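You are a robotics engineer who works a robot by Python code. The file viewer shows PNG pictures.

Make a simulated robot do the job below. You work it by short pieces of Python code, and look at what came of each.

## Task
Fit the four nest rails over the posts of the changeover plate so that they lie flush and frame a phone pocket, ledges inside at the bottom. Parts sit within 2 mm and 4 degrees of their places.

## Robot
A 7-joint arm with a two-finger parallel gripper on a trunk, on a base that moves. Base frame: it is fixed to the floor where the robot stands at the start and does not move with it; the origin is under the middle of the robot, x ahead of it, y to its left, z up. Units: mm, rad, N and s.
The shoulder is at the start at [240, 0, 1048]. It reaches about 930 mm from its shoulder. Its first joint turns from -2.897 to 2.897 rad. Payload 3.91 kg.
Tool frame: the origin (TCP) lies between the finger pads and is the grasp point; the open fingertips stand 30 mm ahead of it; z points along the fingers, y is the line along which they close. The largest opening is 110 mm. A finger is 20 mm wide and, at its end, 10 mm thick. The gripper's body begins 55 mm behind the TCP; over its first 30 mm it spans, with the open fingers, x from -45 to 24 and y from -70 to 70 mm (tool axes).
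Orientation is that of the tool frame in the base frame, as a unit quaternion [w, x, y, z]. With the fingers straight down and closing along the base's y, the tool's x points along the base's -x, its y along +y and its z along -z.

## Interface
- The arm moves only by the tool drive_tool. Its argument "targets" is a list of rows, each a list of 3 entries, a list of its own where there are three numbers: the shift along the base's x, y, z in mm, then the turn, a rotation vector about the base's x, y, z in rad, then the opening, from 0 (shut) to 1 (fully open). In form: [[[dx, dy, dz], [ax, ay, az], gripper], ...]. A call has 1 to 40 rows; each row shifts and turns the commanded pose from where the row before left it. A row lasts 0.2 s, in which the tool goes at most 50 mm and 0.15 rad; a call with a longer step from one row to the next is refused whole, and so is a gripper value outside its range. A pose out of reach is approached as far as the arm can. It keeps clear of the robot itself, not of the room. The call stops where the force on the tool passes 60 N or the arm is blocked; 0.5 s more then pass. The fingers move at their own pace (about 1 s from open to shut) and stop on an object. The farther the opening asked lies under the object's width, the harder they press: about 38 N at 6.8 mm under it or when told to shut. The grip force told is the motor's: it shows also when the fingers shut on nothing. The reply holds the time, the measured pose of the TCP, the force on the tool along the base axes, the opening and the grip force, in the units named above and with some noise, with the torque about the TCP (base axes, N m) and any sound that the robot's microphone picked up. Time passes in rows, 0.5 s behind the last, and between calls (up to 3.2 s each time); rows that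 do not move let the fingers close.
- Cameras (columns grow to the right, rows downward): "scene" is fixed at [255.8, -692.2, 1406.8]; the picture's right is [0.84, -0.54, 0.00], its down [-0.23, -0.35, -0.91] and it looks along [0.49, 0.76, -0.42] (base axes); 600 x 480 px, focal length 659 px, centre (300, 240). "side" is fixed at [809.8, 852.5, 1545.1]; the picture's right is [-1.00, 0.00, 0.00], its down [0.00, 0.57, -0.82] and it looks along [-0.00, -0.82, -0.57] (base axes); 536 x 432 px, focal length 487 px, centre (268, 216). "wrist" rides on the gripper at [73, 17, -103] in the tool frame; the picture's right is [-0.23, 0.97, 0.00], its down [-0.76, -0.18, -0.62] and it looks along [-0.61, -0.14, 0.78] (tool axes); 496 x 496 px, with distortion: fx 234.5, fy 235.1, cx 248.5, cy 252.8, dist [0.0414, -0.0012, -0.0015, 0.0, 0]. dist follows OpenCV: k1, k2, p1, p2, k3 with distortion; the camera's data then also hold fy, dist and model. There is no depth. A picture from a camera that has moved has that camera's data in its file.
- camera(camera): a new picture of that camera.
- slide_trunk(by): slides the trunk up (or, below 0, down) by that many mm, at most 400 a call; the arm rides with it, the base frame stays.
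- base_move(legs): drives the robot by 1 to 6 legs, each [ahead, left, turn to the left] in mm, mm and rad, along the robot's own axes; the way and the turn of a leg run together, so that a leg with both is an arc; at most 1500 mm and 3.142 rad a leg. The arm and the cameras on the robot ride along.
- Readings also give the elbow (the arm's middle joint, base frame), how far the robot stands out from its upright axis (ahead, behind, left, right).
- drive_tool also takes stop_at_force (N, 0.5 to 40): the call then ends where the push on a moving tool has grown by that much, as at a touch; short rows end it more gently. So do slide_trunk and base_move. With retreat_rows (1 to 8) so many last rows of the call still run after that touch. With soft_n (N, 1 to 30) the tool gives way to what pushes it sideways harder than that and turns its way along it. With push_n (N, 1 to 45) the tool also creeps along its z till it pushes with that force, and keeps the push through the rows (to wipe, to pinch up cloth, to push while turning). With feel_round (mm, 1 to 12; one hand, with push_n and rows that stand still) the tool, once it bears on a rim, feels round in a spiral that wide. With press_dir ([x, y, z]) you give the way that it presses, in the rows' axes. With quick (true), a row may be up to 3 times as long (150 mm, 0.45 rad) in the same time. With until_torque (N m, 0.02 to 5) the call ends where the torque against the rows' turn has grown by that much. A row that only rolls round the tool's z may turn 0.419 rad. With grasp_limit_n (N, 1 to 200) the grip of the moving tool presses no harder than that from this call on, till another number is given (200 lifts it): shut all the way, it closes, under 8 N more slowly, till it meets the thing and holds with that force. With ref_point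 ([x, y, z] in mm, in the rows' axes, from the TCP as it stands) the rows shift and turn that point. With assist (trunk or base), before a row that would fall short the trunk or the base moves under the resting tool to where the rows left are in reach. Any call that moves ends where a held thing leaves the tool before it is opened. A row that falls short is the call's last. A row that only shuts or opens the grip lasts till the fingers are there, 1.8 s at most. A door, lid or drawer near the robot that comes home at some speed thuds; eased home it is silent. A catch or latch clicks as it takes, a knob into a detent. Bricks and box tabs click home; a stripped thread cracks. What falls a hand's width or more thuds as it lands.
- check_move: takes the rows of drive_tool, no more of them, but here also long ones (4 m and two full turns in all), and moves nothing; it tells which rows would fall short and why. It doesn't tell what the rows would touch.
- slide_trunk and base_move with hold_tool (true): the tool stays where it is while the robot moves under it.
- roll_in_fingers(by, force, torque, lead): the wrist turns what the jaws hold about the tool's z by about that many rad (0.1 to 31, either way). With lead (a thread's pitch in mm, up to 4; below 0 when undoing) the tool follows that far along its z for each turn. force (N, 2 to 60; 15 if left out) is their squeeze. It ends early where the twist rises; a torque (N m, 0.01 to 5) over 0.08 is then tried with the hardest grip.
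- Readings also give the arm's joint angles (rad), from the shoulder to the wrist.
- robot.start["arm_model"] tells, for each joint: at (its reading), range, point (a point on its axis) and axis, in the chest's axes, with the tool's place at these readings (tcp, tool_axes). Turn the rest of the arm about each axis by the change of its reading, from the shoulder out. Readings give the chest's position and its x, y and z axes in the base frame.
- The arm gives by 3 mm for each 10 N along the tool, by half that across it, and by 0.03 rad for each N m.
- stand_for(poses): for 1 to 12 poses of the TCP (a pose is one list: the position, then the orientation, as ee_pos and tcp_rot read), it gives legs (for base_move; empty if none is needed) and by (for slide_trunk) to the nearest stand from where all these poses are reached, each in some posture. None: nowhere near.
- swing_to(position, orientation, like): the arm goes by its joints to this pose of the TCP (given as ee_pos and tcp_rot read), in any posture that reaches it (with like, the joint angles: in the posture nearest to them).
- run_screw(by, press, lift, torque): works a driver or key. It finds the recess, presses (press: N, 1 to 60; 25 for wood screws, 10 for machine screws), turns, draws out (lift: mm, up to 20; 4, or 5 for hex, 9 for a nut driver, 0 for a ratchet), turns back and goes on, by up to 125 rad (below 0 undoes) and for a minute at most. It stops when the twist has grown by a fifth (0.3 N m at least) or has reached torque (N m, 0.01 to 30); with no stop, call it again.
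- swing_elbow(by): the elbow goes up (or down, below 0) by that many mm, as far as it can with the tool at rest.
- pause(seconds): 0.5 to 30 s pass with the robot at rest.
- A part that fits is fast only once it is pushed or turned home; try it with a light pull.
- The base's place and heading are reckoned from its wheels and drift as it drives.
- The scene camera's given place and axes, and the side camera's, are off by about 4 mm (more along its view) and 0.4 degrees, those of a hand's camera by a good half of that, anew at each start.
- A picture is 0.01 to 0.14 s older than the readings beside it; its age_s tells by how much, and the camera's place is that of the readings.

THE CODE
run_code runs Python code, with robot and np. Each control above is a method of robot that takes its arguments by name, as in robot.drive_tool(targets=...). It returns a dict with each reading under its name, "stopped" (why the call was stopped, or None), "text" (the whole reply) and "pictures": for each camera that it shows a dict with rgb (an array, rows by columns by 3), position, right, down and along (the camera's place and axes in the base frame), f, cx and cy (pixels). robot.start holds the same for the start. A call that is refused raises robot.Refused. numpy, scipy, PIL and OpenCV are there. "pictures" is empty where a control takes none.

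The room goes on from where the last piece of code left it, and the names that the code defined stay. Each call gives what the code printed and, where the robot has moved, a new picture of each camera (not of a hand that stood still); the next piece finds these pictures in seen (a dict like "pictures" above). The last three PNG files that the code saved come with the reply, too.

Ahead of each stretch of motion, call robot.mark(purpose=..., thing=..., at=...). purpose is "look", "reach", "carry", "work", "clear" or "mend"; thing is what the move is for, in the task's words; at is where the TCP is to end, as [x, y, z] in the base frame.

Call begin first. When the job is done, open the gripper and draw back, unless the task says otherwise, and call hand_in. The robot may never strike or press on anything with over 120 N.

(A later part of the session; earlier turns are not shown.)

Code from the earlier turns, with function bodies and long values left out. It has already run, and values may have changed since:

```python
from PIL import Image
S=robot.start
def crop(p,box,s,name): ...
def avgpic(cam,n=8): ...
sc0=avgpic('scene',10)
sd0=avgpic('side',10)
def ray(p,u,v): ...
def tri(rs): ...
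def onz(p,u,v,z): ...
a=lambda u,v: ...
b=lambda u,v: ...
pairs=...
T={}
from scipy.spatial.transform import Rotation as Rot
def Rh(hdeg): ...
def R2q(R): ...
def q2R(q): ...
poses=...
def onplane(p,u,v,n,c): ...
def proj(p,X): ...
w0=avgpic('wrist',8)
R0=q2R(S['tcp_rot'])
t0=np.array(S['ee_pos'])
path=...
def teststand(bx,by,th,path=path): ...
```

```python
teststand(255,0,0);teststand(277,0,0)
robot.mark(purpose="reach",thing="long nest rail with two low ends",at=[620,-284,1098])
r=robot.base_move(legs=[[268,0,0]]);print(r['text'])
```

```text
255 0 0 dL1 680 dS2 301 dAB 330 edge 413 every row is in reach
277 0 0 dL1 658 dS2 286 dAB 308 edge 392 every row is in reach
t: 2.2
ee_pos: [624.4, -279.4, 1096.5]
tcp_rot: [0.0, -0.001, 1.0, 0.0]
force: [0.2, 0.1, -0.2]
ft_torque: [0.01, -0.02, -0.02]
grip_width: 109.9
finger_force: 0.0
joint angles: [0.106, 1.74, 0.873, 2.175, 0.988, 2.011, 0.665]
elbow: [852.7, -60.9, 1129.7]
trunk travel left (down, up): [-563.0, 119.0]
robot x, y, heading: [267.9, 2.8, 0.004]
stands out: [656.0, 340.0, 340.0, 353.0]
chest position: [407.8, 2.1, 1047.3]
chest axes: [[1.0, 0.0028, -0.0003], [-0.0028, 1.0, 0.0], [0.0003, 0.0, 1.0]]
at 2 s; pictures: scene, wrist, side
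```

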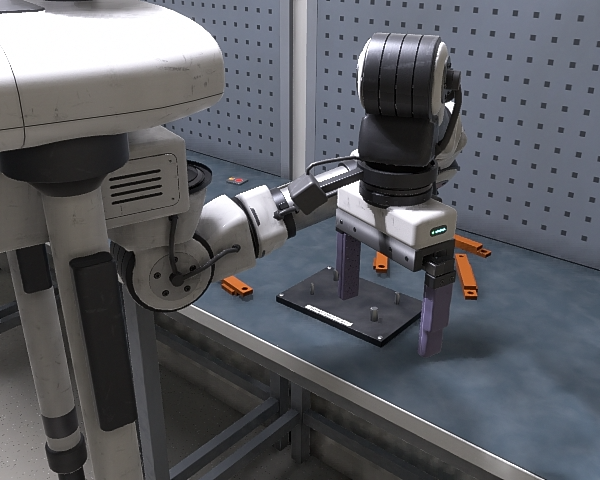

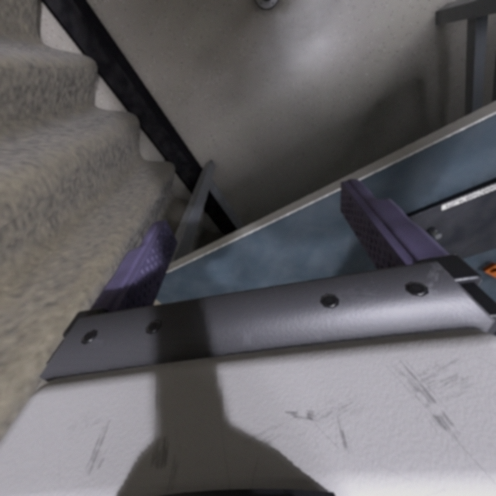

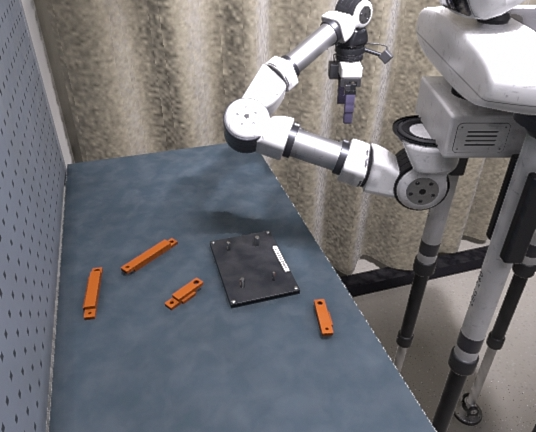

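```python
from scipy.interpolate import PchipInterpolator, CubicSpline
from scipy.spatial.transform import Slerp
last=r
cmd={'p':np.array(r['ee_pos'],float),'R':q2R(r['tcp_rot']),'g':1.0}
def heading(R): return np.degrees(np.arctan2(R[1,0],R[0,0]))
def plan(pts,R1=None,g=None,v=42,w=0.14,rot_span=(0,1),g_span=(0,1),blend=30,rv=None,ease=True):
    """polyline with rounded corners, eased; returns rows"""
    P=[cmd['p']]+[np.array(p,float) for p in pts]
    D=[P[0]]
    for i in range(1,len(P)-1):
        a_,b_,c_=P[i-1],P[i],P[i+1]
        la,lc=np.linalg.norm(a_-b_),np.linalg.norm(c_-b_)
        p0=b_+(a_-b_)/la*min(blend,la/2);p2=b_+(c_-b_)/lc*min(blend*1.5,lc/2)
        for t in np.linspace(0,1,15): D.append((1-t)**2*p0+2*t*(1-t)*b_+t*t*p2)
    D.append(P[-1]);D=np.array(D)
    s=np.r_[0,np.cumsum(np.linalg.norm(np.diff(D,axis=0),axis=1)+1e-9)];L=s[-1];s/=L
    if rv is None: rv=np.zeros(3) if R1 is None else Rot.from_matrix(R1@cmd['R'].T).as_rotvec()
    ang=np.linalg.norm(rv)
    u=np.linspace(0,1,801)
    fr=lambda u,sp:np.clip((u-sp[0])/(sp[1]-sp[0]),0,1)
    dt=np.maximum(np.diff(u)*L/v,np.diff(fr(u,rot_span))*ang/w);tt=np.r_[0,np.cumsum(dt)];Tt=tt[-1]
    n=1
    while True:
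        k=np.arange(n);wt=np.minimum(1,np.minimum(k+1,n-k)/3.0) if ease else np.ones(n)
        if wt.sum()>=Tt: break
        n+=1
    tk=np.r_[0,np.cumsum(wt)]/wt.sum()*Tt;uk=np.interp(tk,tt,u)
    X=np.column_stack([np.interp(uk,s,D[:,i]) for i in range(3)]);F=fr(uk,rot_span)
    g1=cmd['g'] if g is None else g
    G=cmd['g']+(g1-cmd['g'])*fr(uk,g_span)
    return [[list(map(float,X[i+1]-X[i])),list(map(float,rv*(F[i+1]-F[i]))),float(np.clip(G[i+1],0,1))] for i in range(n)]
def run(rows,show=True,**kw):
    global last
    r=robot.drive_tool(targets=rows,**kw);last=r
    for d,a_,g in rows:
        cmd['p']=cmd['p']+np.array(d);cmd['R']=Rot.from_rotvec(a_).as_matrix()@cmd['R'];cmd['g']=g
    if show: print(r['text']);print('cmd',cmd['p'],round(heading(cmd['R']),2),'stopped:',r['stopped'])
    return r
views={}
def snap(name,n=6):
    p=avgpic('wrist',n);p['ee']=np.array(last['ee_pos']);p['q']=np.array(last['tcp_rot']);p['gw']=last['grip_width'];p['cmd']=(cmd['p'].copy(),cmd['R'].copy());p['last']={k:v for k,v in last.items() if k!='pictures'}
    p['scene']=avgpic('scene',4);p['side']=avgpic('side',4)
    views[name]=p
    R=q2R(p['q']);C=np.column_stack([p['right'],p['down'],p['along']])
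    print('cam in tool',R.T@(p['position']-p['ee']),np.round((R.T@C).T.ravel(),4).tolist())
    return p
snap('v0')
robot.mark(purpose="reach",thing="long nest rail with two low ends",at=[1145,128,950])
rows=plan([[880,-50,1015]],Rh(262));print(len(rows))
run(rows);p=snap('v1');crop(p,(0,0,496,330),3,'a.png')
```

```text
cam in tool [  73.77   16.75 -103.4 ] [-0.2254, 0.9743, 0.0005, -0.7618, -0.1759, -0.6234, -0.6072, -0.1409, 0.7819]
13
t: 5.4
ee_pos: [878.8, -50.9, 1014.8]
tcp_rot: [0.0, -0.656, 0.755, 0.001]
force: [0.5, 0.1, -0.3]
ft_torque: [0.0, 0.0, 0.01]
grip_width: 109.9
finger_force: 0.1
joint angles: [-0.979, 1.84, 1.223, 2.126, 1.155, 1.712, 0.489]
elbow: [728.9, 270.5, 1156.6]
joints allow a turn about the tool's z of: [2.618, -3.665]
trunk travel left (down, up): [-563.0, 119.0]
robot x, y, heading: [268.2, 4.8, 0.004]
stands out: [681.0, 340.0, 340.0, 340.0]
chest position: [408.2, 2.2, 1047.6]
chest axes: [[1.0, 0.0028, 0.0], [-0.0028, 1.0, 0.0], [0.0, 0.0, 1.0]]
cmd [ 880.  -50. 1015.] -98.0 stopped: None
cam in tool [  71.59   18.22 -102.97] [-0.2274, 0.9738, -0.0004, -0.7621, -0.1782, -0.6225, -0.6062, -0.1413, 0.7826]
at 5 s; pictures: scene, wrist, side, a.png
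```

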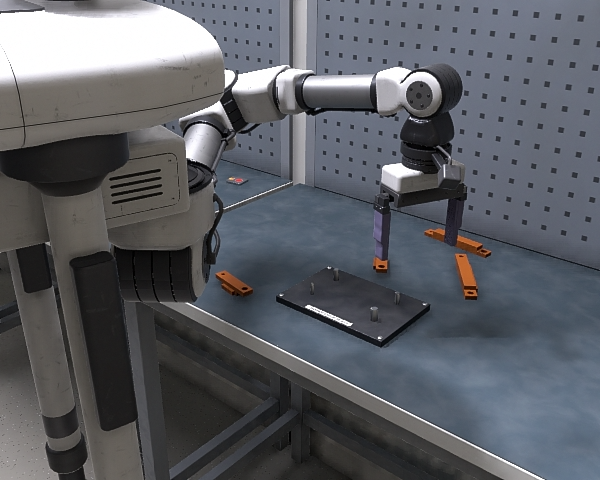

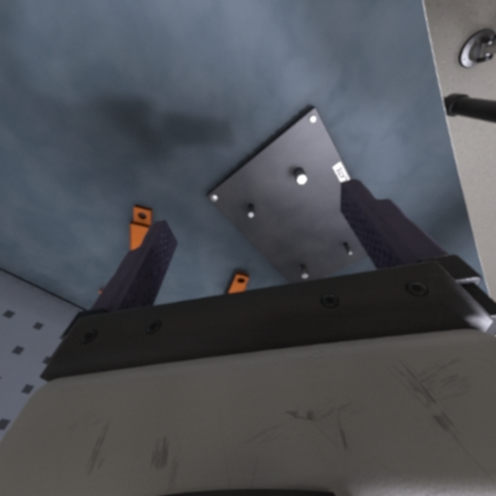

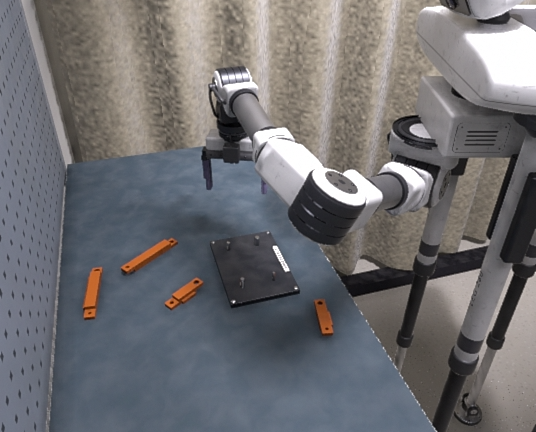

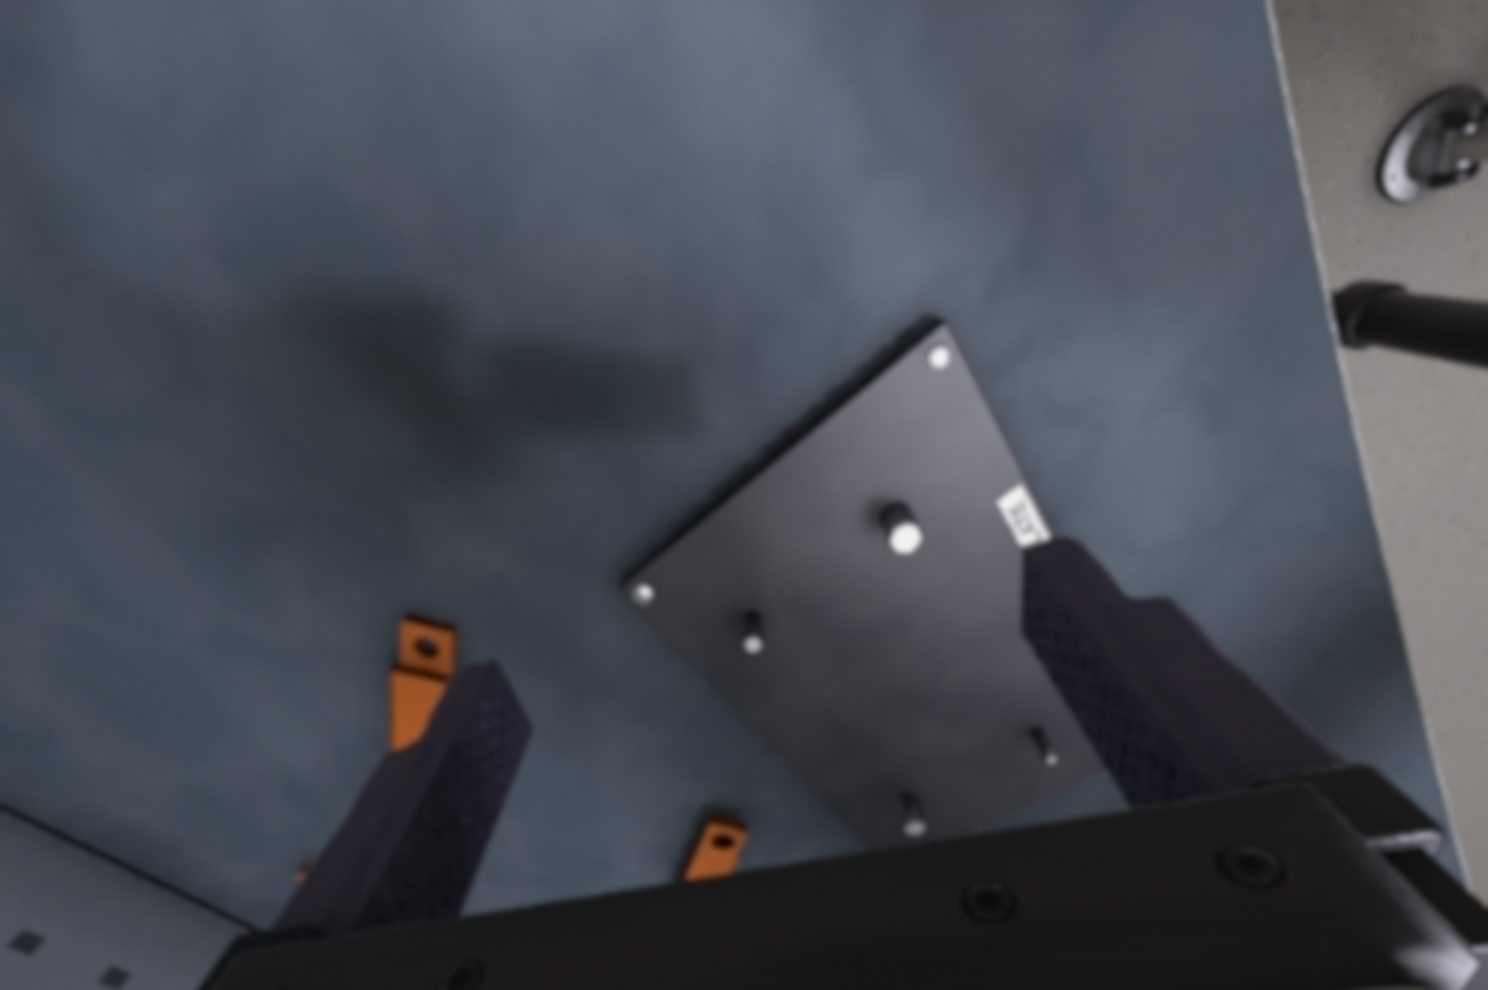

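```python
print(last['pictures'].keys())
for p in (last['pictures'].get('wrist'),seen['wrist'],views['v1']):
    if p: print(p['position'],p['right']*1000,p['along']*1000,p['age_s'])
AM=S['arm_model']
def fk(r):
    R=np.eye(3);t=np.zeros(3)
    for q,q0,pt,ax in zip(r['joint angles'],AM['at'],AM['point'],AM['axis']):
        ax=np.array(ax)/np.linalg.norm(ax);Ri=Rot.from_rotvec(ax*(q-q0)).as_matrix();ti=np.array(pt)-Ri@pt
        t=R@ti+t;R=R@Ri
    Ch=np.array(r['chest axes']).T
    return Ch@(R@AM['tcp']+t)+r['chest position'],Ch@R@np.array(AM['tool_axes']).T
def Cw(p):
    C=np.column_stack([p['right'],p['down'],p['along']]);U,_,V=np.linalg.svd(C);return U@V
for p,rr in ((w0,S),(views['v0'],views['v0']['last']),(views['v1'],views['v1']['last'])):
    t,R=fk(rr);print(t,rr['ee_pos'],R.T@(p['position']-t),np.round((R.T@Cw(p)).T.ravel(),4).tolist())
p=views['v1']
for k,(u,v) in {'B':(904,537),'C':(752,644),'A':(1051,758),'D':(915,827),'scrB':(939,357),'scrC':(642,593),'L2d':(427,648),'S1b':(723,841)}.items():
    X=onz(p,u/3,v/3,T[k][2]);print(k,X,X-T[k])
```

```text
dict_keys([])
[ 850.9 -119.4 1117.7] [-932.5  361.1    2.2] [ 223.5  581.7 -782. ] 0.038
[ 850.9 -119.4 1117.7] [-932.5  361.1    2.2] [ 223.5  581.7 -782. ] 0.038
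[ 354.75 -282.92 1097.48] [354.2, -283.7, 1098.1] [  73.37   18.86 -103.67] [-0.2264, 0.974, 0.0024, -0.7622, -0.1756, -0.623, -0.6064, -0.1428, 0.7822]
[ 623.26 -280.42 1096.01] [624.4, -279.4, 1096.5] [  72.56   17.86 -103.91] [-0.2264, 0.974, 0.0008, -0.7619, -0.1766, -0.6231, -0.6068, -0.1417, 0.7821]
[ 878.3   -51.83 1014.08] [878.8, -50.9, 1014.8] [  70.6    17.92 -103.67] [-0.228, 0.9737, -0.0002, -0.7619, -0.1786, -0.6227, -0.6063, -0.1418, 0.7825]
B [833.23 -14.72 883.16] [-0.58 -2.86  0.  ]
C [895.77   4.63 883.24] [-0.63 -1.56  0.  ]
A [797.43 101.45 883.63] [-0.2  -5.66  0.  ]
D [859.63 120.31 883.93] [-1.01 -5.28  0.  ]
scrB [808.59 -57.88 862.27] [-1.05 -1.5   0.  ]
scrC [931.67 -20.86 862.73] [-1.53 -1.27  0.  ]
L2d [1027.25  -28.81  858.25] [-2.58 -0.36  0.  ]
S1b [951.87 111.59 867.83] [-3.25 -5.52  0.  ]
at 5 s; pictures: none, as the robot has not moved
```

```python
rows=plan([[1120,105,975],[1150,127,935]],Rh(280),g=46/110);print(len(rows))
run(rows);p=snap('v2');crop(p,(100,60,400,310),5,'a.png')
```

```text
11
t: 8.2
ee_pos: [1150.4, 126.7, 934.3]
tcp_rot: [-0.003, 0.767, -0.642, -0.001]
force: [1.0, -0.1, 0.4]
ft_torque: [-0.01, 0.02, 0.0]
grip_width: 45.0
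finger_force: 0.1
joint angles: [-0.71, 1.709, 1.534, 1.04, 1.477, 1.674, 1.061]
elbow: [798.5, 210.9, 1099.9]
joints allow a turn about the tool's z of: [1.92, -4.014]
trunk travel left (down, up): [-563.0, 119.0]
robot x, y, heading: [268.2, 4.8, 0.004]
stands out: [942.0, 340.0, 340.0, 340.0]
chest position: [408.2, 2.2, 1047.6]
chest axes: [[1.0, 0.0028, 0.0], [-0.0028, 1.0, 0.0], [0.0, 0.0, 1.0]]
cmd [1150.  127.  935.] -80.0 stopped: None
cam in tool [  72.53   15.88 -103.65] [-0.228, 0.9737, -0.0002, -0.7618, -0.1786, -0.6227, -0.6063, -0.1418, 0.7825]
at 8 s; pictures: scene, wrist, side, a.png
```

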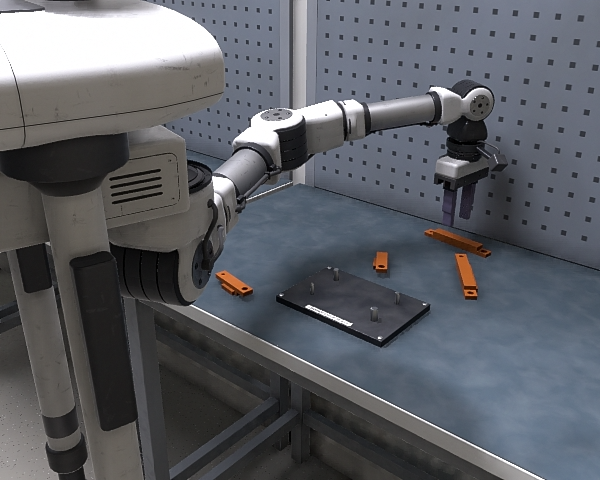

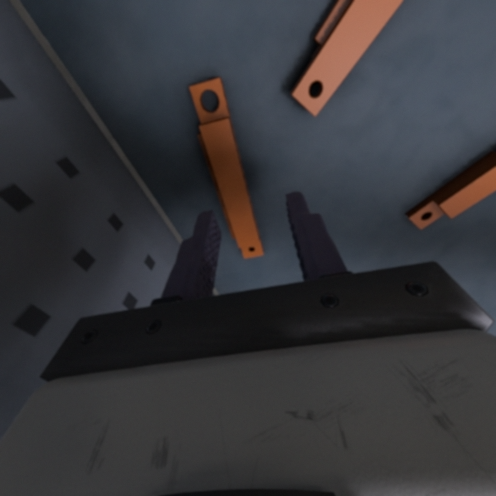

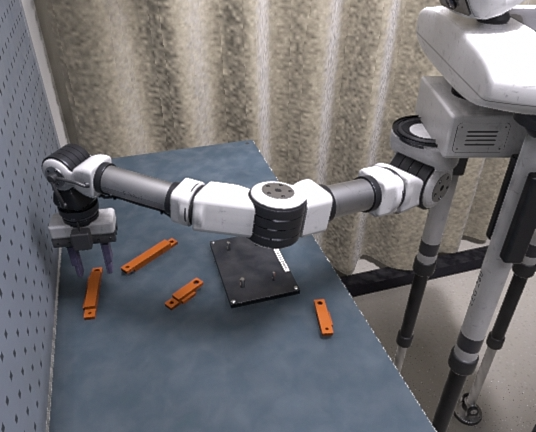

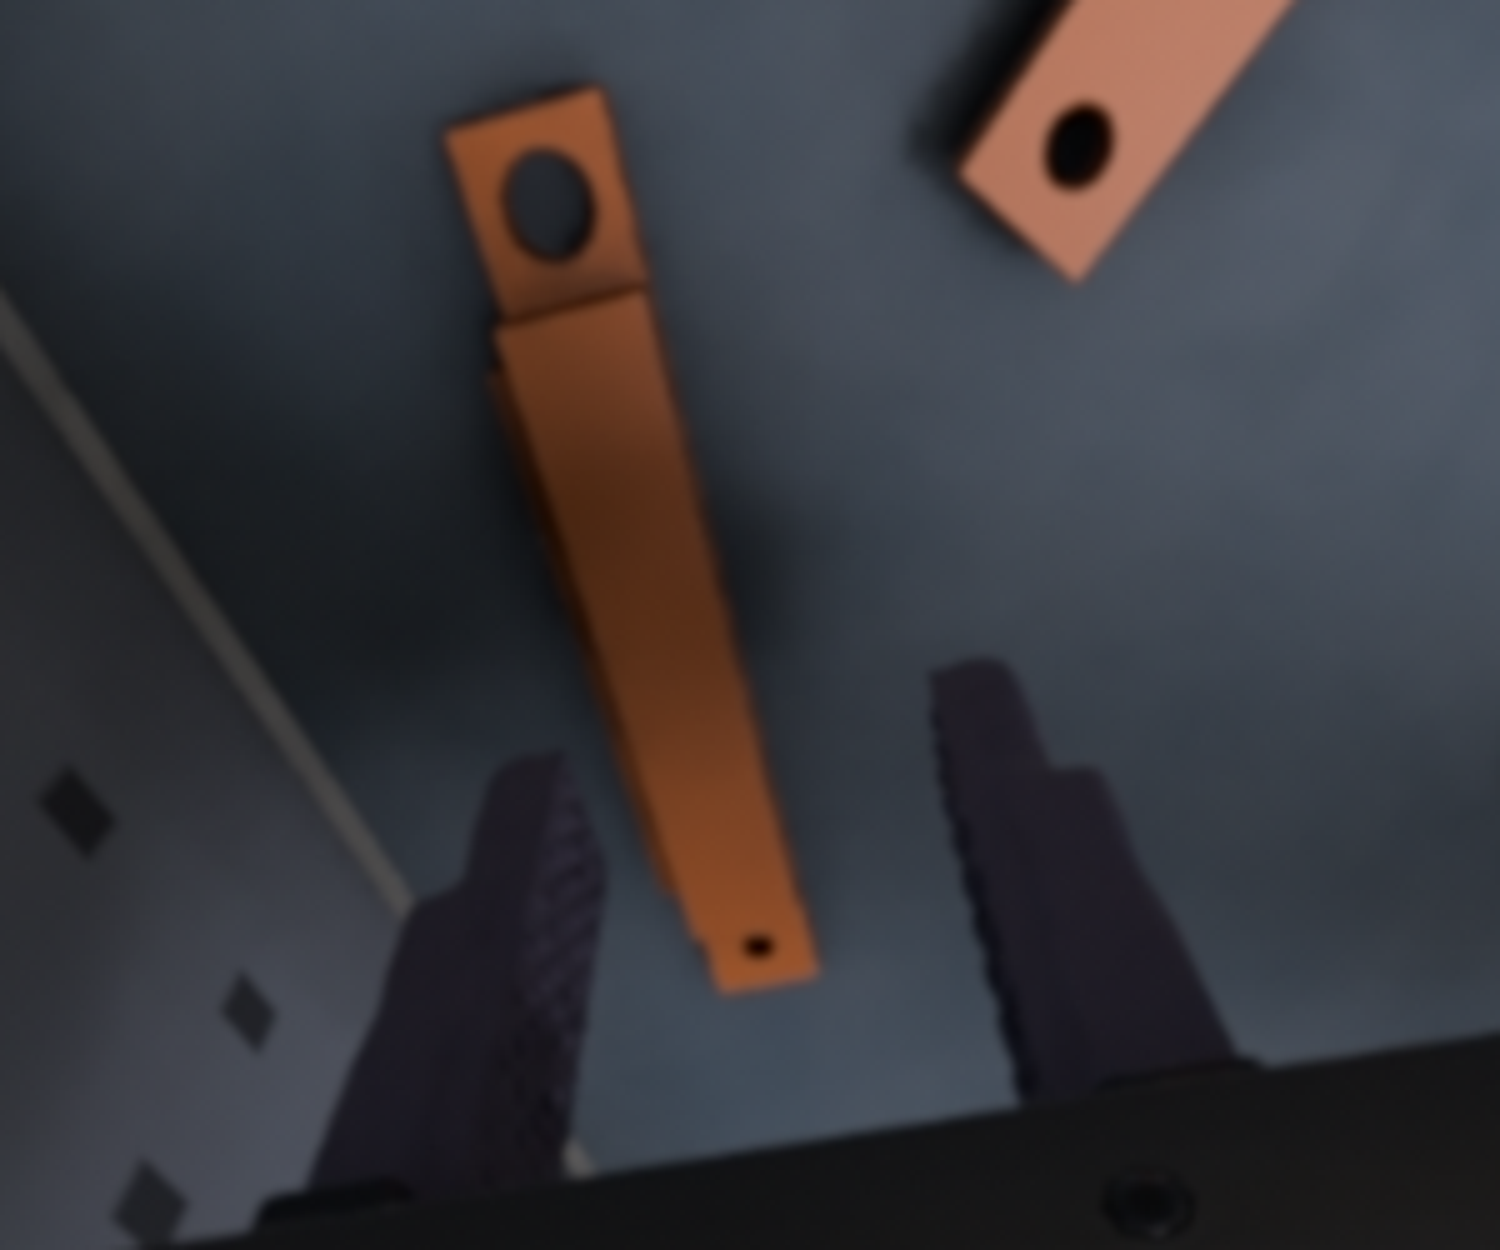

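```python
def tile(items,name,cols=None):
    ims=[]
    for p,box,s in items:
        im=Image.fromarray(np.clip(255*(p['rgb']/255.)**0.75,0,255).astype(np.uint8)).crop(box);ims.append(im.resize((im.width*s,im.height*s),Image.BICUBIC))
    cols=cols or len(ims);w=max(i.width for i in ims);h=max(i.height for i in ims)
    out=Image.new('RGB',(w*cols,h*((len(ims)+cols-1)//cols)))
    for k,i in enumerate(ims): out.paste(i,(w*(k%cols),h*(k//cols)))
    out.save(name)
tile([(views['v2']['scene'],(425,190,495,260),10),(views['v2']['side'],(60,230,130,300),10)],'a.png')
tile([(views['v2'],(280,0,420,140),5),(views['v2'],(356,130,496,270),5)],'b.png')
tile([(views['v1']['scene'],(370,210,470,280),8),(views['v1']['side'],(190,150,290,220),8),(views['v0']['scene'],(335,290,450,360),7),(views['v0']['side'],(300,70,400,140),8)],'c.png',2)
```

```text
at 8 s; pictures: a.png, b.png, c.png
```

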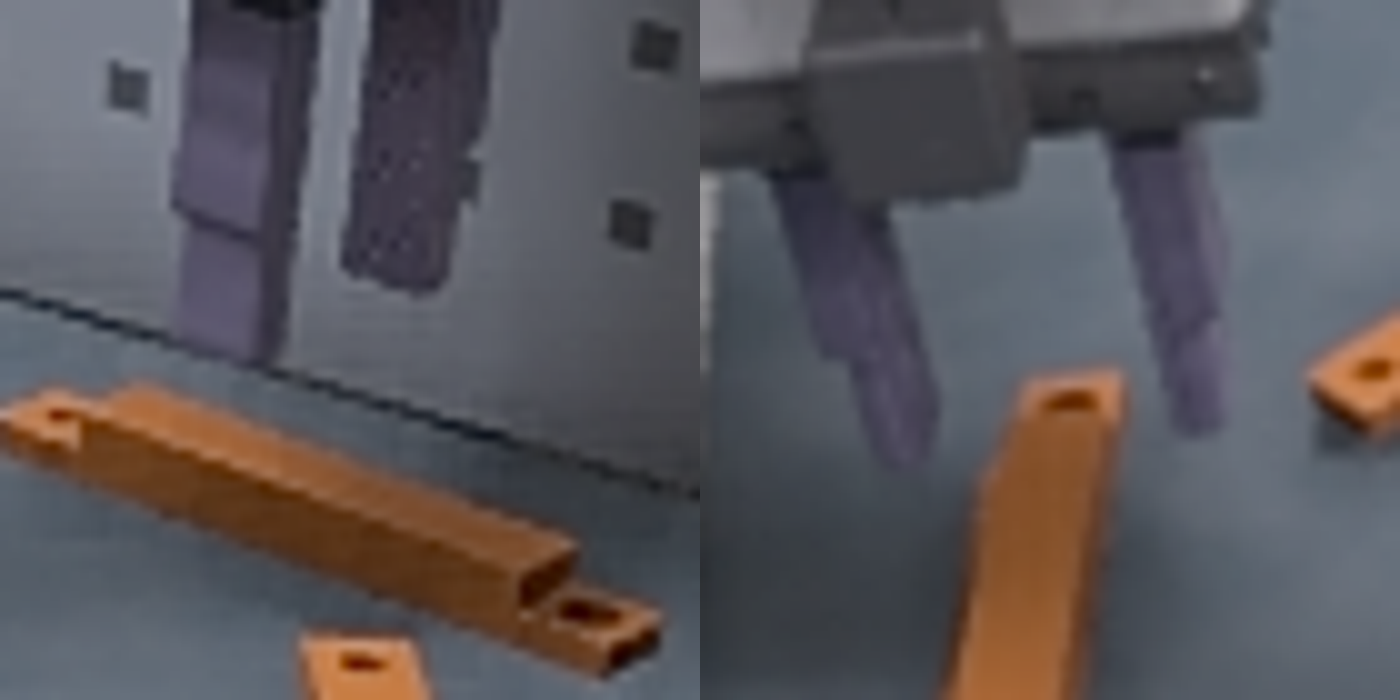

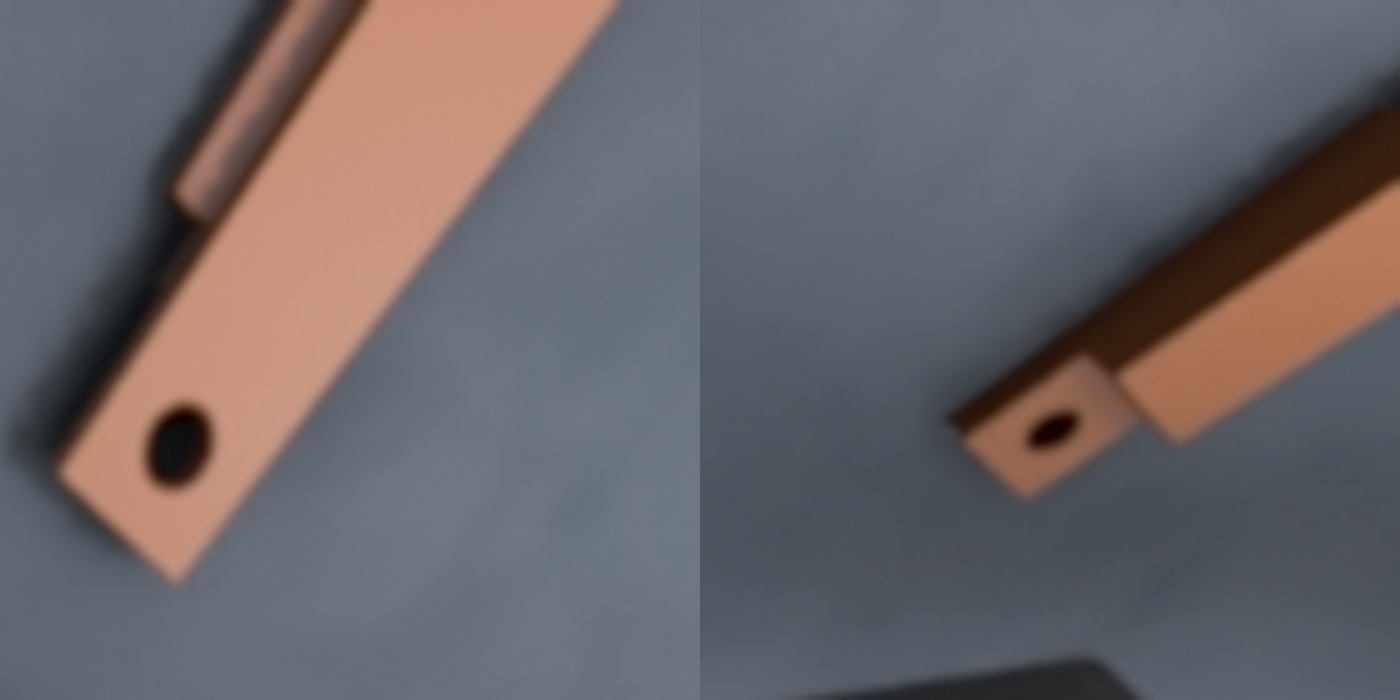

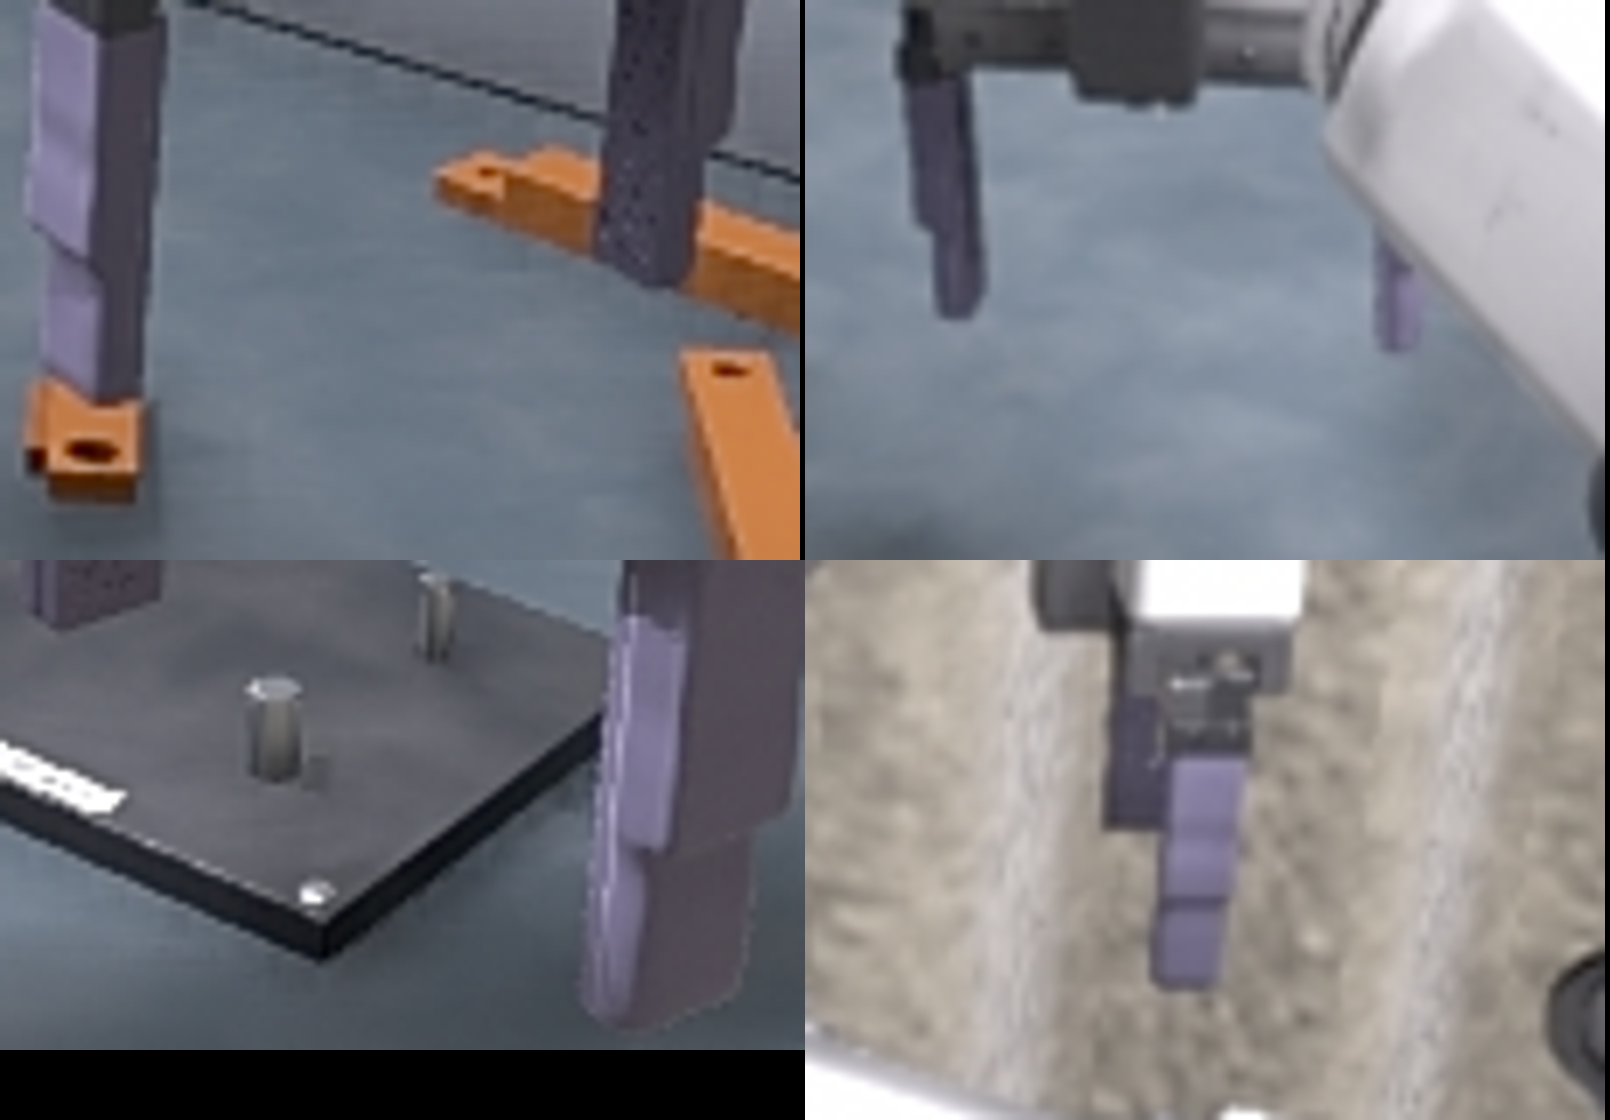

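```python
from scipy.optimize import least_squares
Ct=np.array([[-0.2272,0.9738,0.0003],[-0.7619,-0.1777,-0.6228],[-0.6065,-0.1417,0.7824]]).T
U,_,V=np.linalg.svd(Ct);Ct=U@V;ct=np.array([73,17,-103.3])
PR={} # name:(value,sigma)
def addp(n,v,s): PR[n]=(np.atleast_1d(np.array(v,float)),np.atleast_1d(np.array(s,float))*np.ones(np.size(v)))
for n,v in dict(z0=851,tp=12,hp=22,h=16,w=20,e=11,Ll=125,Ls=65,lap=11,lw=6,lh=6,lg=17,sx=98,sy=65,sh=1).items(): addp(n,v,10)
addp('sh',1,0.7)
addp('L1',[1160,133,-80],30);addp('L2',[1068,20,-128],30);addp('S1',[976,142,50],30);addp('S2',[705,211,96],30);addp('PL',[847,56,-73],30)
addp('scene',[0]*6,[5,5,4,.008,.008,.008]);addp('side',[0]*6,[5,5,4,.008,.008,.008]);addp('he',[0]*6,[2.5,2.5,2.5,.005,.005,.005])
def addview(n): addp(n,[0]*6,[.7,.7,.5,.002,.002,.002])
addview('v1');addview('v2')
def toolpose(n,Q):
    p=views[n];R=Cw(p)@Ct.T;t=p['position']-R@ct
    d=Q.get(n,np.zeros(6));return t+d[:3],Rot.from_rotvec(d[3:]).as_matrix()@R
def mkcam(p,pos,C):
    o={k:p[k] for k in ('f','cx','cy','fy','dist') if k in p};o.update(position=pos,right=C[:,0],down=C[:,1],along=C[:,2]);return o
def getcam(n,Q):
    if n in('scene','side'):
        p=sc0 if n=='scene' else sd0;d=Q[n];return mkcam(p,p['position']+d[:3],Rot.from_rotvec(d[3:]).as_matrix()@Cw(p))
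    c=ct+Q['he'][:3];C=Rot.from_rotvec(Q['he'][3:]).as_matrix()@Ct
    if n=='tool': return mkcam(w0,c,C)
    t,R=toolpose(n,Q);return mkcam(w0,t+R@c,R@C)
def Rz(d): return Rot.from_euler('z',d,degrees=True).as_matrix()
def frame(o,Q):
    if o=='tool': return np.zeros(3),np.eye(3)
    if o in views: return toolpose(o,Q)
    x,y,th=Q[o];return np.array([x,y,Q['z0']]),Rz(th)
OBS=[]
def ob(cam,obj,org,s,lst,sig=0.4):
    L={'L':'Ll','S':'Ls'}.get(obj[0],'Ll')
    for ex,(u,v) in lst: OBS.append((cam,obj,ex,compile(ex.replace('H','(%s/2)'%L),'','eval'),np.array([org[0]+u/s,org[1]+v/s]),sig))
ob('scene','L1',(360,215),10,[('-H,0,h/2',(712,165)),('H,0,h/2',(1241,361)),('-H-e,-w/2,h/2',(641,166)),('H+e,-w/2,h/2',(1256,397)),('H+e,-w/2,0',(1252,431)),('H+e,w/2,h/2',(1315,367)),('H-lap,-w/2,h',(1171,327)),('H-lap,w/2,h',(1229,298)),('-H+lap,-w/2,h',(731,156)),('-H+lap,w/2,h',(790,131))])
ob('scene','L2',(360,215),10,[('-H,0,h',(1012,411)),('H,0,h/2',(1104,778)),('-H-e,-w/2,h',(955,388)),('-H-e,w/2,h',(1062,388)),('H-lap,-w/2,h',(1041,708)),('H-lap,w/2,h',(1163,706)),('H+e,-w/2,h/2',(1051,812)),('H+e,w/2,h/2',(1175,810)),('H+e,-w/2,0',(1050,846)),('H+e,w/2,0',(1170,845))])
ob('scene','S1',(360,215),10,[('-H,0,h',(215,513)),('-H-e,w/2,h',(158,541)),('-H-e,-w/2,h',(276,541)),('H-lap,w/2,h',(168,368)),('H-lap,-w/2,h',(277,368)),('-H+lg,w/2+lw,lh',(131,510)),('-H+lg,w/2+lw,0',(131,542))])
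ob('side','L1',(75,228),10,[('-H,0,h/2',(147,850)),('-H-e,w/2,h/2',(86,897)),('-H-e,-w/2,h/2',(199,888)),('-H+lap,w/2,h',(82,793)),('-H+lap,-w/2,h',(198,782)),('H+e,w/2,h/2',(172,398)),('H+e,-w/2,h/2',(272,390))])
ob('side','L2',(75,228),10,[('-H,0,h',(524,389)),('H,0,h/2',(966,135)),('-H-e,w/2,h',(459,399)),('-H-e,-w/2,h',(524,440)),('H-lap,w/2,h',(897,110)),('H-lap,-w/2,h',(957,146)),('H+e,w/2,h/2',(972,96)),('H+e,-w/2,h/2',(1032,134))])
ob('side','S1',(75,228),10,[('-H,0,h',(1212,540)),('H,0,h/2',(968,745)),('-H-e,-w/2,h',(1220,492)),('-H-e,w/2,h',(1286,537)),('H+e,-w/2,h/2',(896,755)),('H+e,w/2,h/2',(963,803)),('H-lap,-w/2,h',(972,672)),('H-lap,w/2,h',(1040,718)),('H-lg,w/2+lw,lh',(1083,741)),('-H+lg,w/2+lw,lh',(1208,647))])
ob('v2','L1',(100,60),5,[('H,0,h/2',(549,205)),('-H,0,h/2',(758,946)),('H+e,w/2,h/2',(444,133)),('H+e,-w/2,h/2',(602,85)),('H-lap,w/2,h',(495,331)),('H-lap,-w/2,h',(643,288)),('-H-e,w/2,h/2',(720,995)),('-H-e,-w/2,h/2',(820,973)),('H-lg,w/2+lw,lh',(487,375))])
ob('v2','L2',(280,0),5,[('-H,0,h',(179,447)),('-H-e,w/2,h',(57,472)),('-H-e,-w/2,h',(178,586)),('-H+lg,w/2+lw,lh',(173,192))])
ob('v2','S1',(356,130),5,[('H,0,h/2',(353,430)),('H+e,-w/2,h/2',(262,436)),('H+e,w/2,h/2',(325,502)),('H-lap,-w/2,h',(416,374)),('H-lap,w/2,h',(479,447)),('H+e,-w/2,0',(245,418))])
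PLP={'A':'-Ll/2,-Ls/2,tp+hp','B':'Ll/2,-Ls/2,tp+hp','C':'Ll/2,Ls/2,tp+hp','D':'-Ll/2,Ls/2,tp+hp','scrA':'-sx,-sy,tp+sh','scrB':'sx,-sy,tp+sh','scrC':'sx,sy,tp+sh','scrD':'-sx,sy,tp+sh'}
ob('scene','PL',(200,210),5,[(PLP[k],pairs[k][0]) for k in PLP],0.5);ob('side','PL',(70,215),5,[(PLP[k],pairs[k][1]) for k in PLP],0.5)
ob('scene','S2',(200,210),5,[('-H,0,h',(223,392)),('H,0,h',(116,320))]);ob('side','S2',(70,215),5,[('-H,0,h',(1249,439)),('H,0,h',(1284,569))])
ob('v1','PL',(0,0),3,[(PLP[k],uv) for k,uv in {'B':(904,537),'C':(752,644),'A':(1051,758),'D':(915,827),'scrB':(939,357),'scrC':(642,593)}.items()])
ob('v1','L2',(0,0),3,[('H,0,h/2',(427,648))]);ob('v1','S1',(0,0),3,[('-H,0,h',(723,841))])
ob('tool','tool',(0,0),1,[('10,22.5,30',(286,194.4)),('10,-22.5,30',(212.6,210)),('-10,-22.5,30',(221.6,236)),('10,55,30',(341.3,182.3)),('-10,55,30',(341,211.7)),('10,-55,30',(165,220)),('-10,-55,30',(177.7,242.7))],0.8)
ob('scene','v2',(425,190),10,[('-10,-22.5,30',(341,268)),('10,-22.5,30',(425,296))],0.6);ob('side','v2',(60,230),10,[('-10,27,30',(498,438)),('-10,-27,30',(199,470))],0.6)
ob('scene','v1',(370,210),8,[('-10,-55,30',(591,256)),('10,-55,30',(648,289)),('10,55,30',(141,398))],0.6);ob('side','v1',(190,150),8,[('-10,-59.5,30',(150,319)),('-10,59.5,30',(590,352))],0.6)
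def unpack(x,names,base=None):
    Q=dict(base or {});i=0
    for n in names:
        k=len(PR[n][0]);Q[n]=x[i] if k==1 else x[i:i+k];i+=k
    return Q
def resid_pts(Q):
    cams={};fr={};out=[]
    for cam,obj,ex,code,uv,sig in OBS:
        if cam not in cams: cams[cam]=getcam(cam,Q)
        if obj not in fr: fr[obj]=frame(obj,Q)
        t,R=fr[obj];out.append((proj(cams[cam],t+R@np.array(eval(code,{},Q)))[0]-uv)/sig)
    return np.concatenate(out)
def solve():
    names=list(PR);x0=np.concatenate([PR[n][0] for n in names]);sg=np.concatenate([PR[n][1] for n in names])
    f=lambda z:np.r_[resid_pts(unpack(x0+z*sg,names)),z]
    s=least_squares(f,np.zeros(len(x0)),loss='soft_l1',f_scale=2)
    sd=np.sqrt(np.diag(np.linalg.inv(s.jac.T@s.jac)))*sg
    return unpack(x0+s.x*sg,names),unpack(sd,names)
Q,SD=solve()
for n in Q: print(n,np.round(Q[n],4).tolist(),'+-',np.round(SD[n],3).tolist())
rr=resid_pts(Q).reshape(-1,2);print('rms',rr.std())
for o,e_ in zip(OBS,rr):
    if np.abs(e_).max()>1.5: print(o[:3],e_*o[5])
```

```text
z0 848.7943 +- 0.684
tp 9.7911 +- 0.894
hp 22.473 +- 0.885
h 15.4922 +- 0.361
w 20.5393 +- 0.168
e 10.1076 +- 0.142
Ll 123.884 +- 0.407
Ls 66.2288 +- 0.394
lap 10.1712 +- 0.177
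lw 4.8417 +- 0.208
lh 7.0092 +- 0.6
lg 16.2442 +- 0.211
sx 97.6003 +- 0.502
sy 65.6786 +- 0.489
sh 0.9869 +- 0.697
L1 [1163.8715, 132.1248, -80.0928] +- [0.775, 0.775, 0.179]
L2 [1070.873, 19.2886, -128.227] +- [0.694, 0.649, 0.191]
S1 [979.1913, 140.115, 49.3071] +- [0.723, 0.755, 0.345]
S2 [707.8988, 206.8669, 95.8365] +- [1.108, 1.348, 0.7]
PL [848.0551, 54.1346, -73.4811] +- [0.773, 0.8, 0.209]
scene [1.3486, 7.3395, -3.5655, -0.008, -0.0052, -0.0008] +- [2.605, 2.935, 2.177, 0.002, 0.001, 0.002]
side [1.6991, -2.6133, -0.5017, 0.0014, -0.0016, 0.0008] +- [3.243, 2.676, 2.541, 0.002, 0.003, 0.003]
he [2.1635, -1.0991, 0.6102, 0.0035, -0.0067, 0.0008] +- [0.516, 0.536, 0.587, 0.003, 0.003, 0.002]
v1 [0.6389, -0.378, -0.0292, 0.0007, -0.0017, -0.0] +- [0.678, 0.641, 0.431, 0.002, 0.002, 0.002]
v2 [-0.7307, 0.311, 0.0938, -0.0002, 0.0015, -0.0009] +- [0.718, 0.635, 0.437, 0.002, 0.002, 0.002]
rms 1.1477492326178014
('scene', 'L2', 'H+e,-w/2,h/2') [-0.05 -0.8 ]
('scene', 'S1', '-H-e,w/2,h') [-0.17 -0.6 ]
('scene', 'S1', 'H-lap,w/2,h') [-0.11  0.61]
('scene', 'S1', 'H-lap,-w/2,h') [0.04 1.33]
('side', 'L1', '-H+lap,w/2,h') [0.85 0.08]
('side', 'L2', '-H-e,-w/2,h') [-0.65 -0.4 ]
('v2', 'S1', 'H+e,-w/2,h/2') [0.37 0.81]
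('v2', 'S1', 'H-lap,w/2,h') [-0.09 -0.63]
('v2', 'S1', 'H+e,-w/2,0') [-0.81 -0.07]
('scene', 'PL', 'sx,sy,tp+sh') [1.38 0.07]
('scene', 'PL', '-sx,sy,tp+sh') [ 1.85 -0.17]
('side', 'PL', 'Ll/2,-Ls/2,tp+hp') [ 1.12 -0.44]
('side', 'PL', 'Ll/2,Ls/2,tp+hp') [ 0.76 -0.18]
('side', 'PL', '-sx,-sy,tp+sh') [-0.92  0.53]
('side', 'PL', 'sx,sy,tp+sh') [-1.3   0.32]
('side', 'PL', '-sx,sy,tp+sh') [-2.23  0.35]
('v1', 'PL', 'Ll/2,-Ls/2,tp+hp') [ 1.93 -0.45]
('v1', 'PL', 'Ll/2,Ls/2,tp+hp') [ 1.13 -0.95]
('v1', 'PL', '-Ll/2,-Ls/2,tp+hp') [0.82 0.28]
('v1', 'PL', 'sx,-sy,tp+sh') [-1.78  0.99]
('v1', 'PL', 'sx,sy,tp+sh') [-2.42  0.66]
('tool', 'tool', '10,22.5,30') [-1.76 -0.11]
('tool', 'tool', '-10,55,30') [-1.25  0.23]
('side', 'v2', '-10,-27,30') [ 0.94 -0.37]
('scene', 'v1', '-10,-55,30') [-0.81 -1.03]
at 8 s; pictures: none, as the robot has not moved
```

```python
addp('so',0,10)
for i,o in enumerate(OBS):
    if 'sy' in o[2]:
        ex=o[2].replace('sy','sy+so');OBS[i]=(o[0],o[1],ex,compile(ex,'','eval'),o[4],o[5])
Q,SD=solve()
for n in Q: print(n,np.round(Q[n],4).tolist(),'+-',np.round(SD[n],3).tolist())
rr=resid_pts(Q).reshape(-1,2);print('rms',rr.std())
nn=np.array([np.cos(np.radians(16.5)),np.sin(np.radians(16.5)),0])
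for cam,pts in [('v2',[(100,130),(179,243),(100,117),(183,239)]),('scene',[(450,226),(490,238.5)]),('side',[(56,300),(59,300)])]:
    X=[onz(getcam(cam,Q),u,v,Q['z0']) for u,v in pts];print(cam,[(x[:2],round(nn@x,1)) for x in X])
print('L1',nn[:2]@Q['L1'][:2])
t,R=toolpose('v2',Q);print(t,heading(R),R[:,2]*1000,cmd['p'])
t,R=toolpose('v2',{});print(t,heading(R),R[:,2]*1000)
t,R=toolpose('v1',{});print(t,heading(R),R[:,2]*1000,views['v1']['cmd'][0])
```

```text
z0 848.6482 +- 0.685
tp 10.8233 +- 0.887
hp 20.8533 +- 0.877
h 15.5369 +- 0.361
w 20.5515 +- 0.168
e 10.0871 +- 0.139
Ll 124.0493 +- 0.398
Ls 66.3944 +- 0.342
lap 10.2076 +- 0.174
lw 4.8395 +- 0.207
lh 7.0673 +- 0.6
lg 16.296 +- 0.208
sx 97.4149 +- 0.395
sy 64.7717 +- 0.296
sh 0.9999 +- 0.697
L1 [1163.697, 132.1231, -80.0829] +- [0.821, 0.766, 0.178]
L2 [1070.6915, 19.1425, -128.1549] +- [0.735, 0.641, 0.189]
S1 [978.911, 140.0458, 49.4393] +- [0.755, 0.747, 0.342]
S2 [707.296, 206.5932, 95.8537] +- [1.11, 1.333, 0.702]
PL [849.382, 54.6909, -73.0638] +- [0.78, 0.774, 0.176]
scene [1.1934, 6.1652, -2.5091, -0.0084, -0.0048, -0.0] +- [2.61, 2.832, 2.109, 0.002, 0.001, 0.002]
side [1.3105, -2.255, 0.0208, 0.0014, -0.001, 0.0014] +- [3.144, 2.654, 2.502, 0.002, 0.002, 0.003]
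he [2.0209, -1.2184, 0.5229, 0.0025, -0.0058, 0.0015] +- [0.505, 0.522, 0.575, 0.003, 0.003, 0.002]
v1 [0.8233, -0.3359, -0.0446, 0.0005, -0.0012, -0.001] +- [0.72, 0.631, 0.427, 0.002, 0.002, 0.002]
v2 [-0.9151, 0.2772, 0.0879, 0.0, 0.0013, -0.0002] +- [0.766, 0.628, 0.434, 0.002, 0.002, 0.002]
so -4.5255 +- 0.356
rms 0.7388490271453467
v2 [(array([1256.53,   85.63]), np.float64(1229.1)), (array([1225.48,  187.58]), np.float64(1228.3)), (array([1252.75,   77.82]), np.float64(1223.3)), (array([1220.36,  182.93]), np.float64(1222.1))]
scene [(array([1218.71,  205.84]), np.float64(1227.0)), (array([1242.43,  117.09]), np.float64(1224.5))]
side [(array([1235.25,  149.51]), np.float64(1226.8)), (array([1229.25,  149.52]), np.float64(1221.1))]
L1 1153.3006506299962
[1150.52  127.62  934.73] -79.91917853277768 [   0.57    5.76 -999.98] [1150.  127.  935.]
[1151.43  127.34  934.64] -79.9044630788232 [   1.87    5.76 -999.98]
[ 877.72  -49.36 1014.44] -98.03512651716727 [   -2.07     1.33 -1000.  ] [ 880.  -50. 1015.]
at 8 s; pictures: none, as the robot has not moved
```

```python
t,R=toolpose('v2',Q)
o,Rr=frame('L1',Q);tg=o+Rr@np.array([-5,0,38.7])
robot.mark(purpose="reach",thing="long nest rail with two low ends",at=list(tg))
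tc=cmd['p']+tg-t
R1=Rh(Q['L1'][2])@R.T@cmd['R']
rows=plan([tc+[0,0,22],tc],R1,g=36/110,v=18,blend=15);print(len(rows))
run(rows);p=snap('v3');tile([(p,(130,60,380,310),5)],'a.png');tile([(p['scene'],(415,190,505,270),8),(p['side'],(50,245,140,325),8)],'b.png')
```

```text
5
t: 9.6
ee_pos: [1160.2, 138.0, 887.1]
tcp_rot: [0.002, 0.765, -0.644, 0.003]
force: [-0.4, 0.3, 0.7]
ft_torque: [0.01, 0.01, 0.02]
grip_width: 37.5
finger_force: 0.1
joint angles: [-0.696, 1.642, 1.567, 0.988, 1.506, 1.609, 1.11]
elbow: [804.6, 208.2, 1071.1]
joints allow a turn about the tool's z of: [1.745, -4.014]
trunk travel left (down, up): [-563.0, 119.0]
robot x, y, heading: [268.2, 4.8, 0.004]
stands out: [952.0, 340.0, 340.0, 340.0]
chest position: [408.2, 2.2, 1047.6]
chest axes: [[1.0, 0.0028, 0.0], [-0.0028, 1.0, 0.0], [0.0, 0.0, 1.0]]
cmd [1162.32  136.43  887.62] -80.16 stopped: None
cam in tool [  74.06   16.66 -103.09] [-0.227, 0.9739, -0.0004, -0.7614, -0.1777, -0.6234, -0.6072, -0.1412, 0.7819]
at 10 s; pictures: scene, wrist, side, a.png, b.png
```

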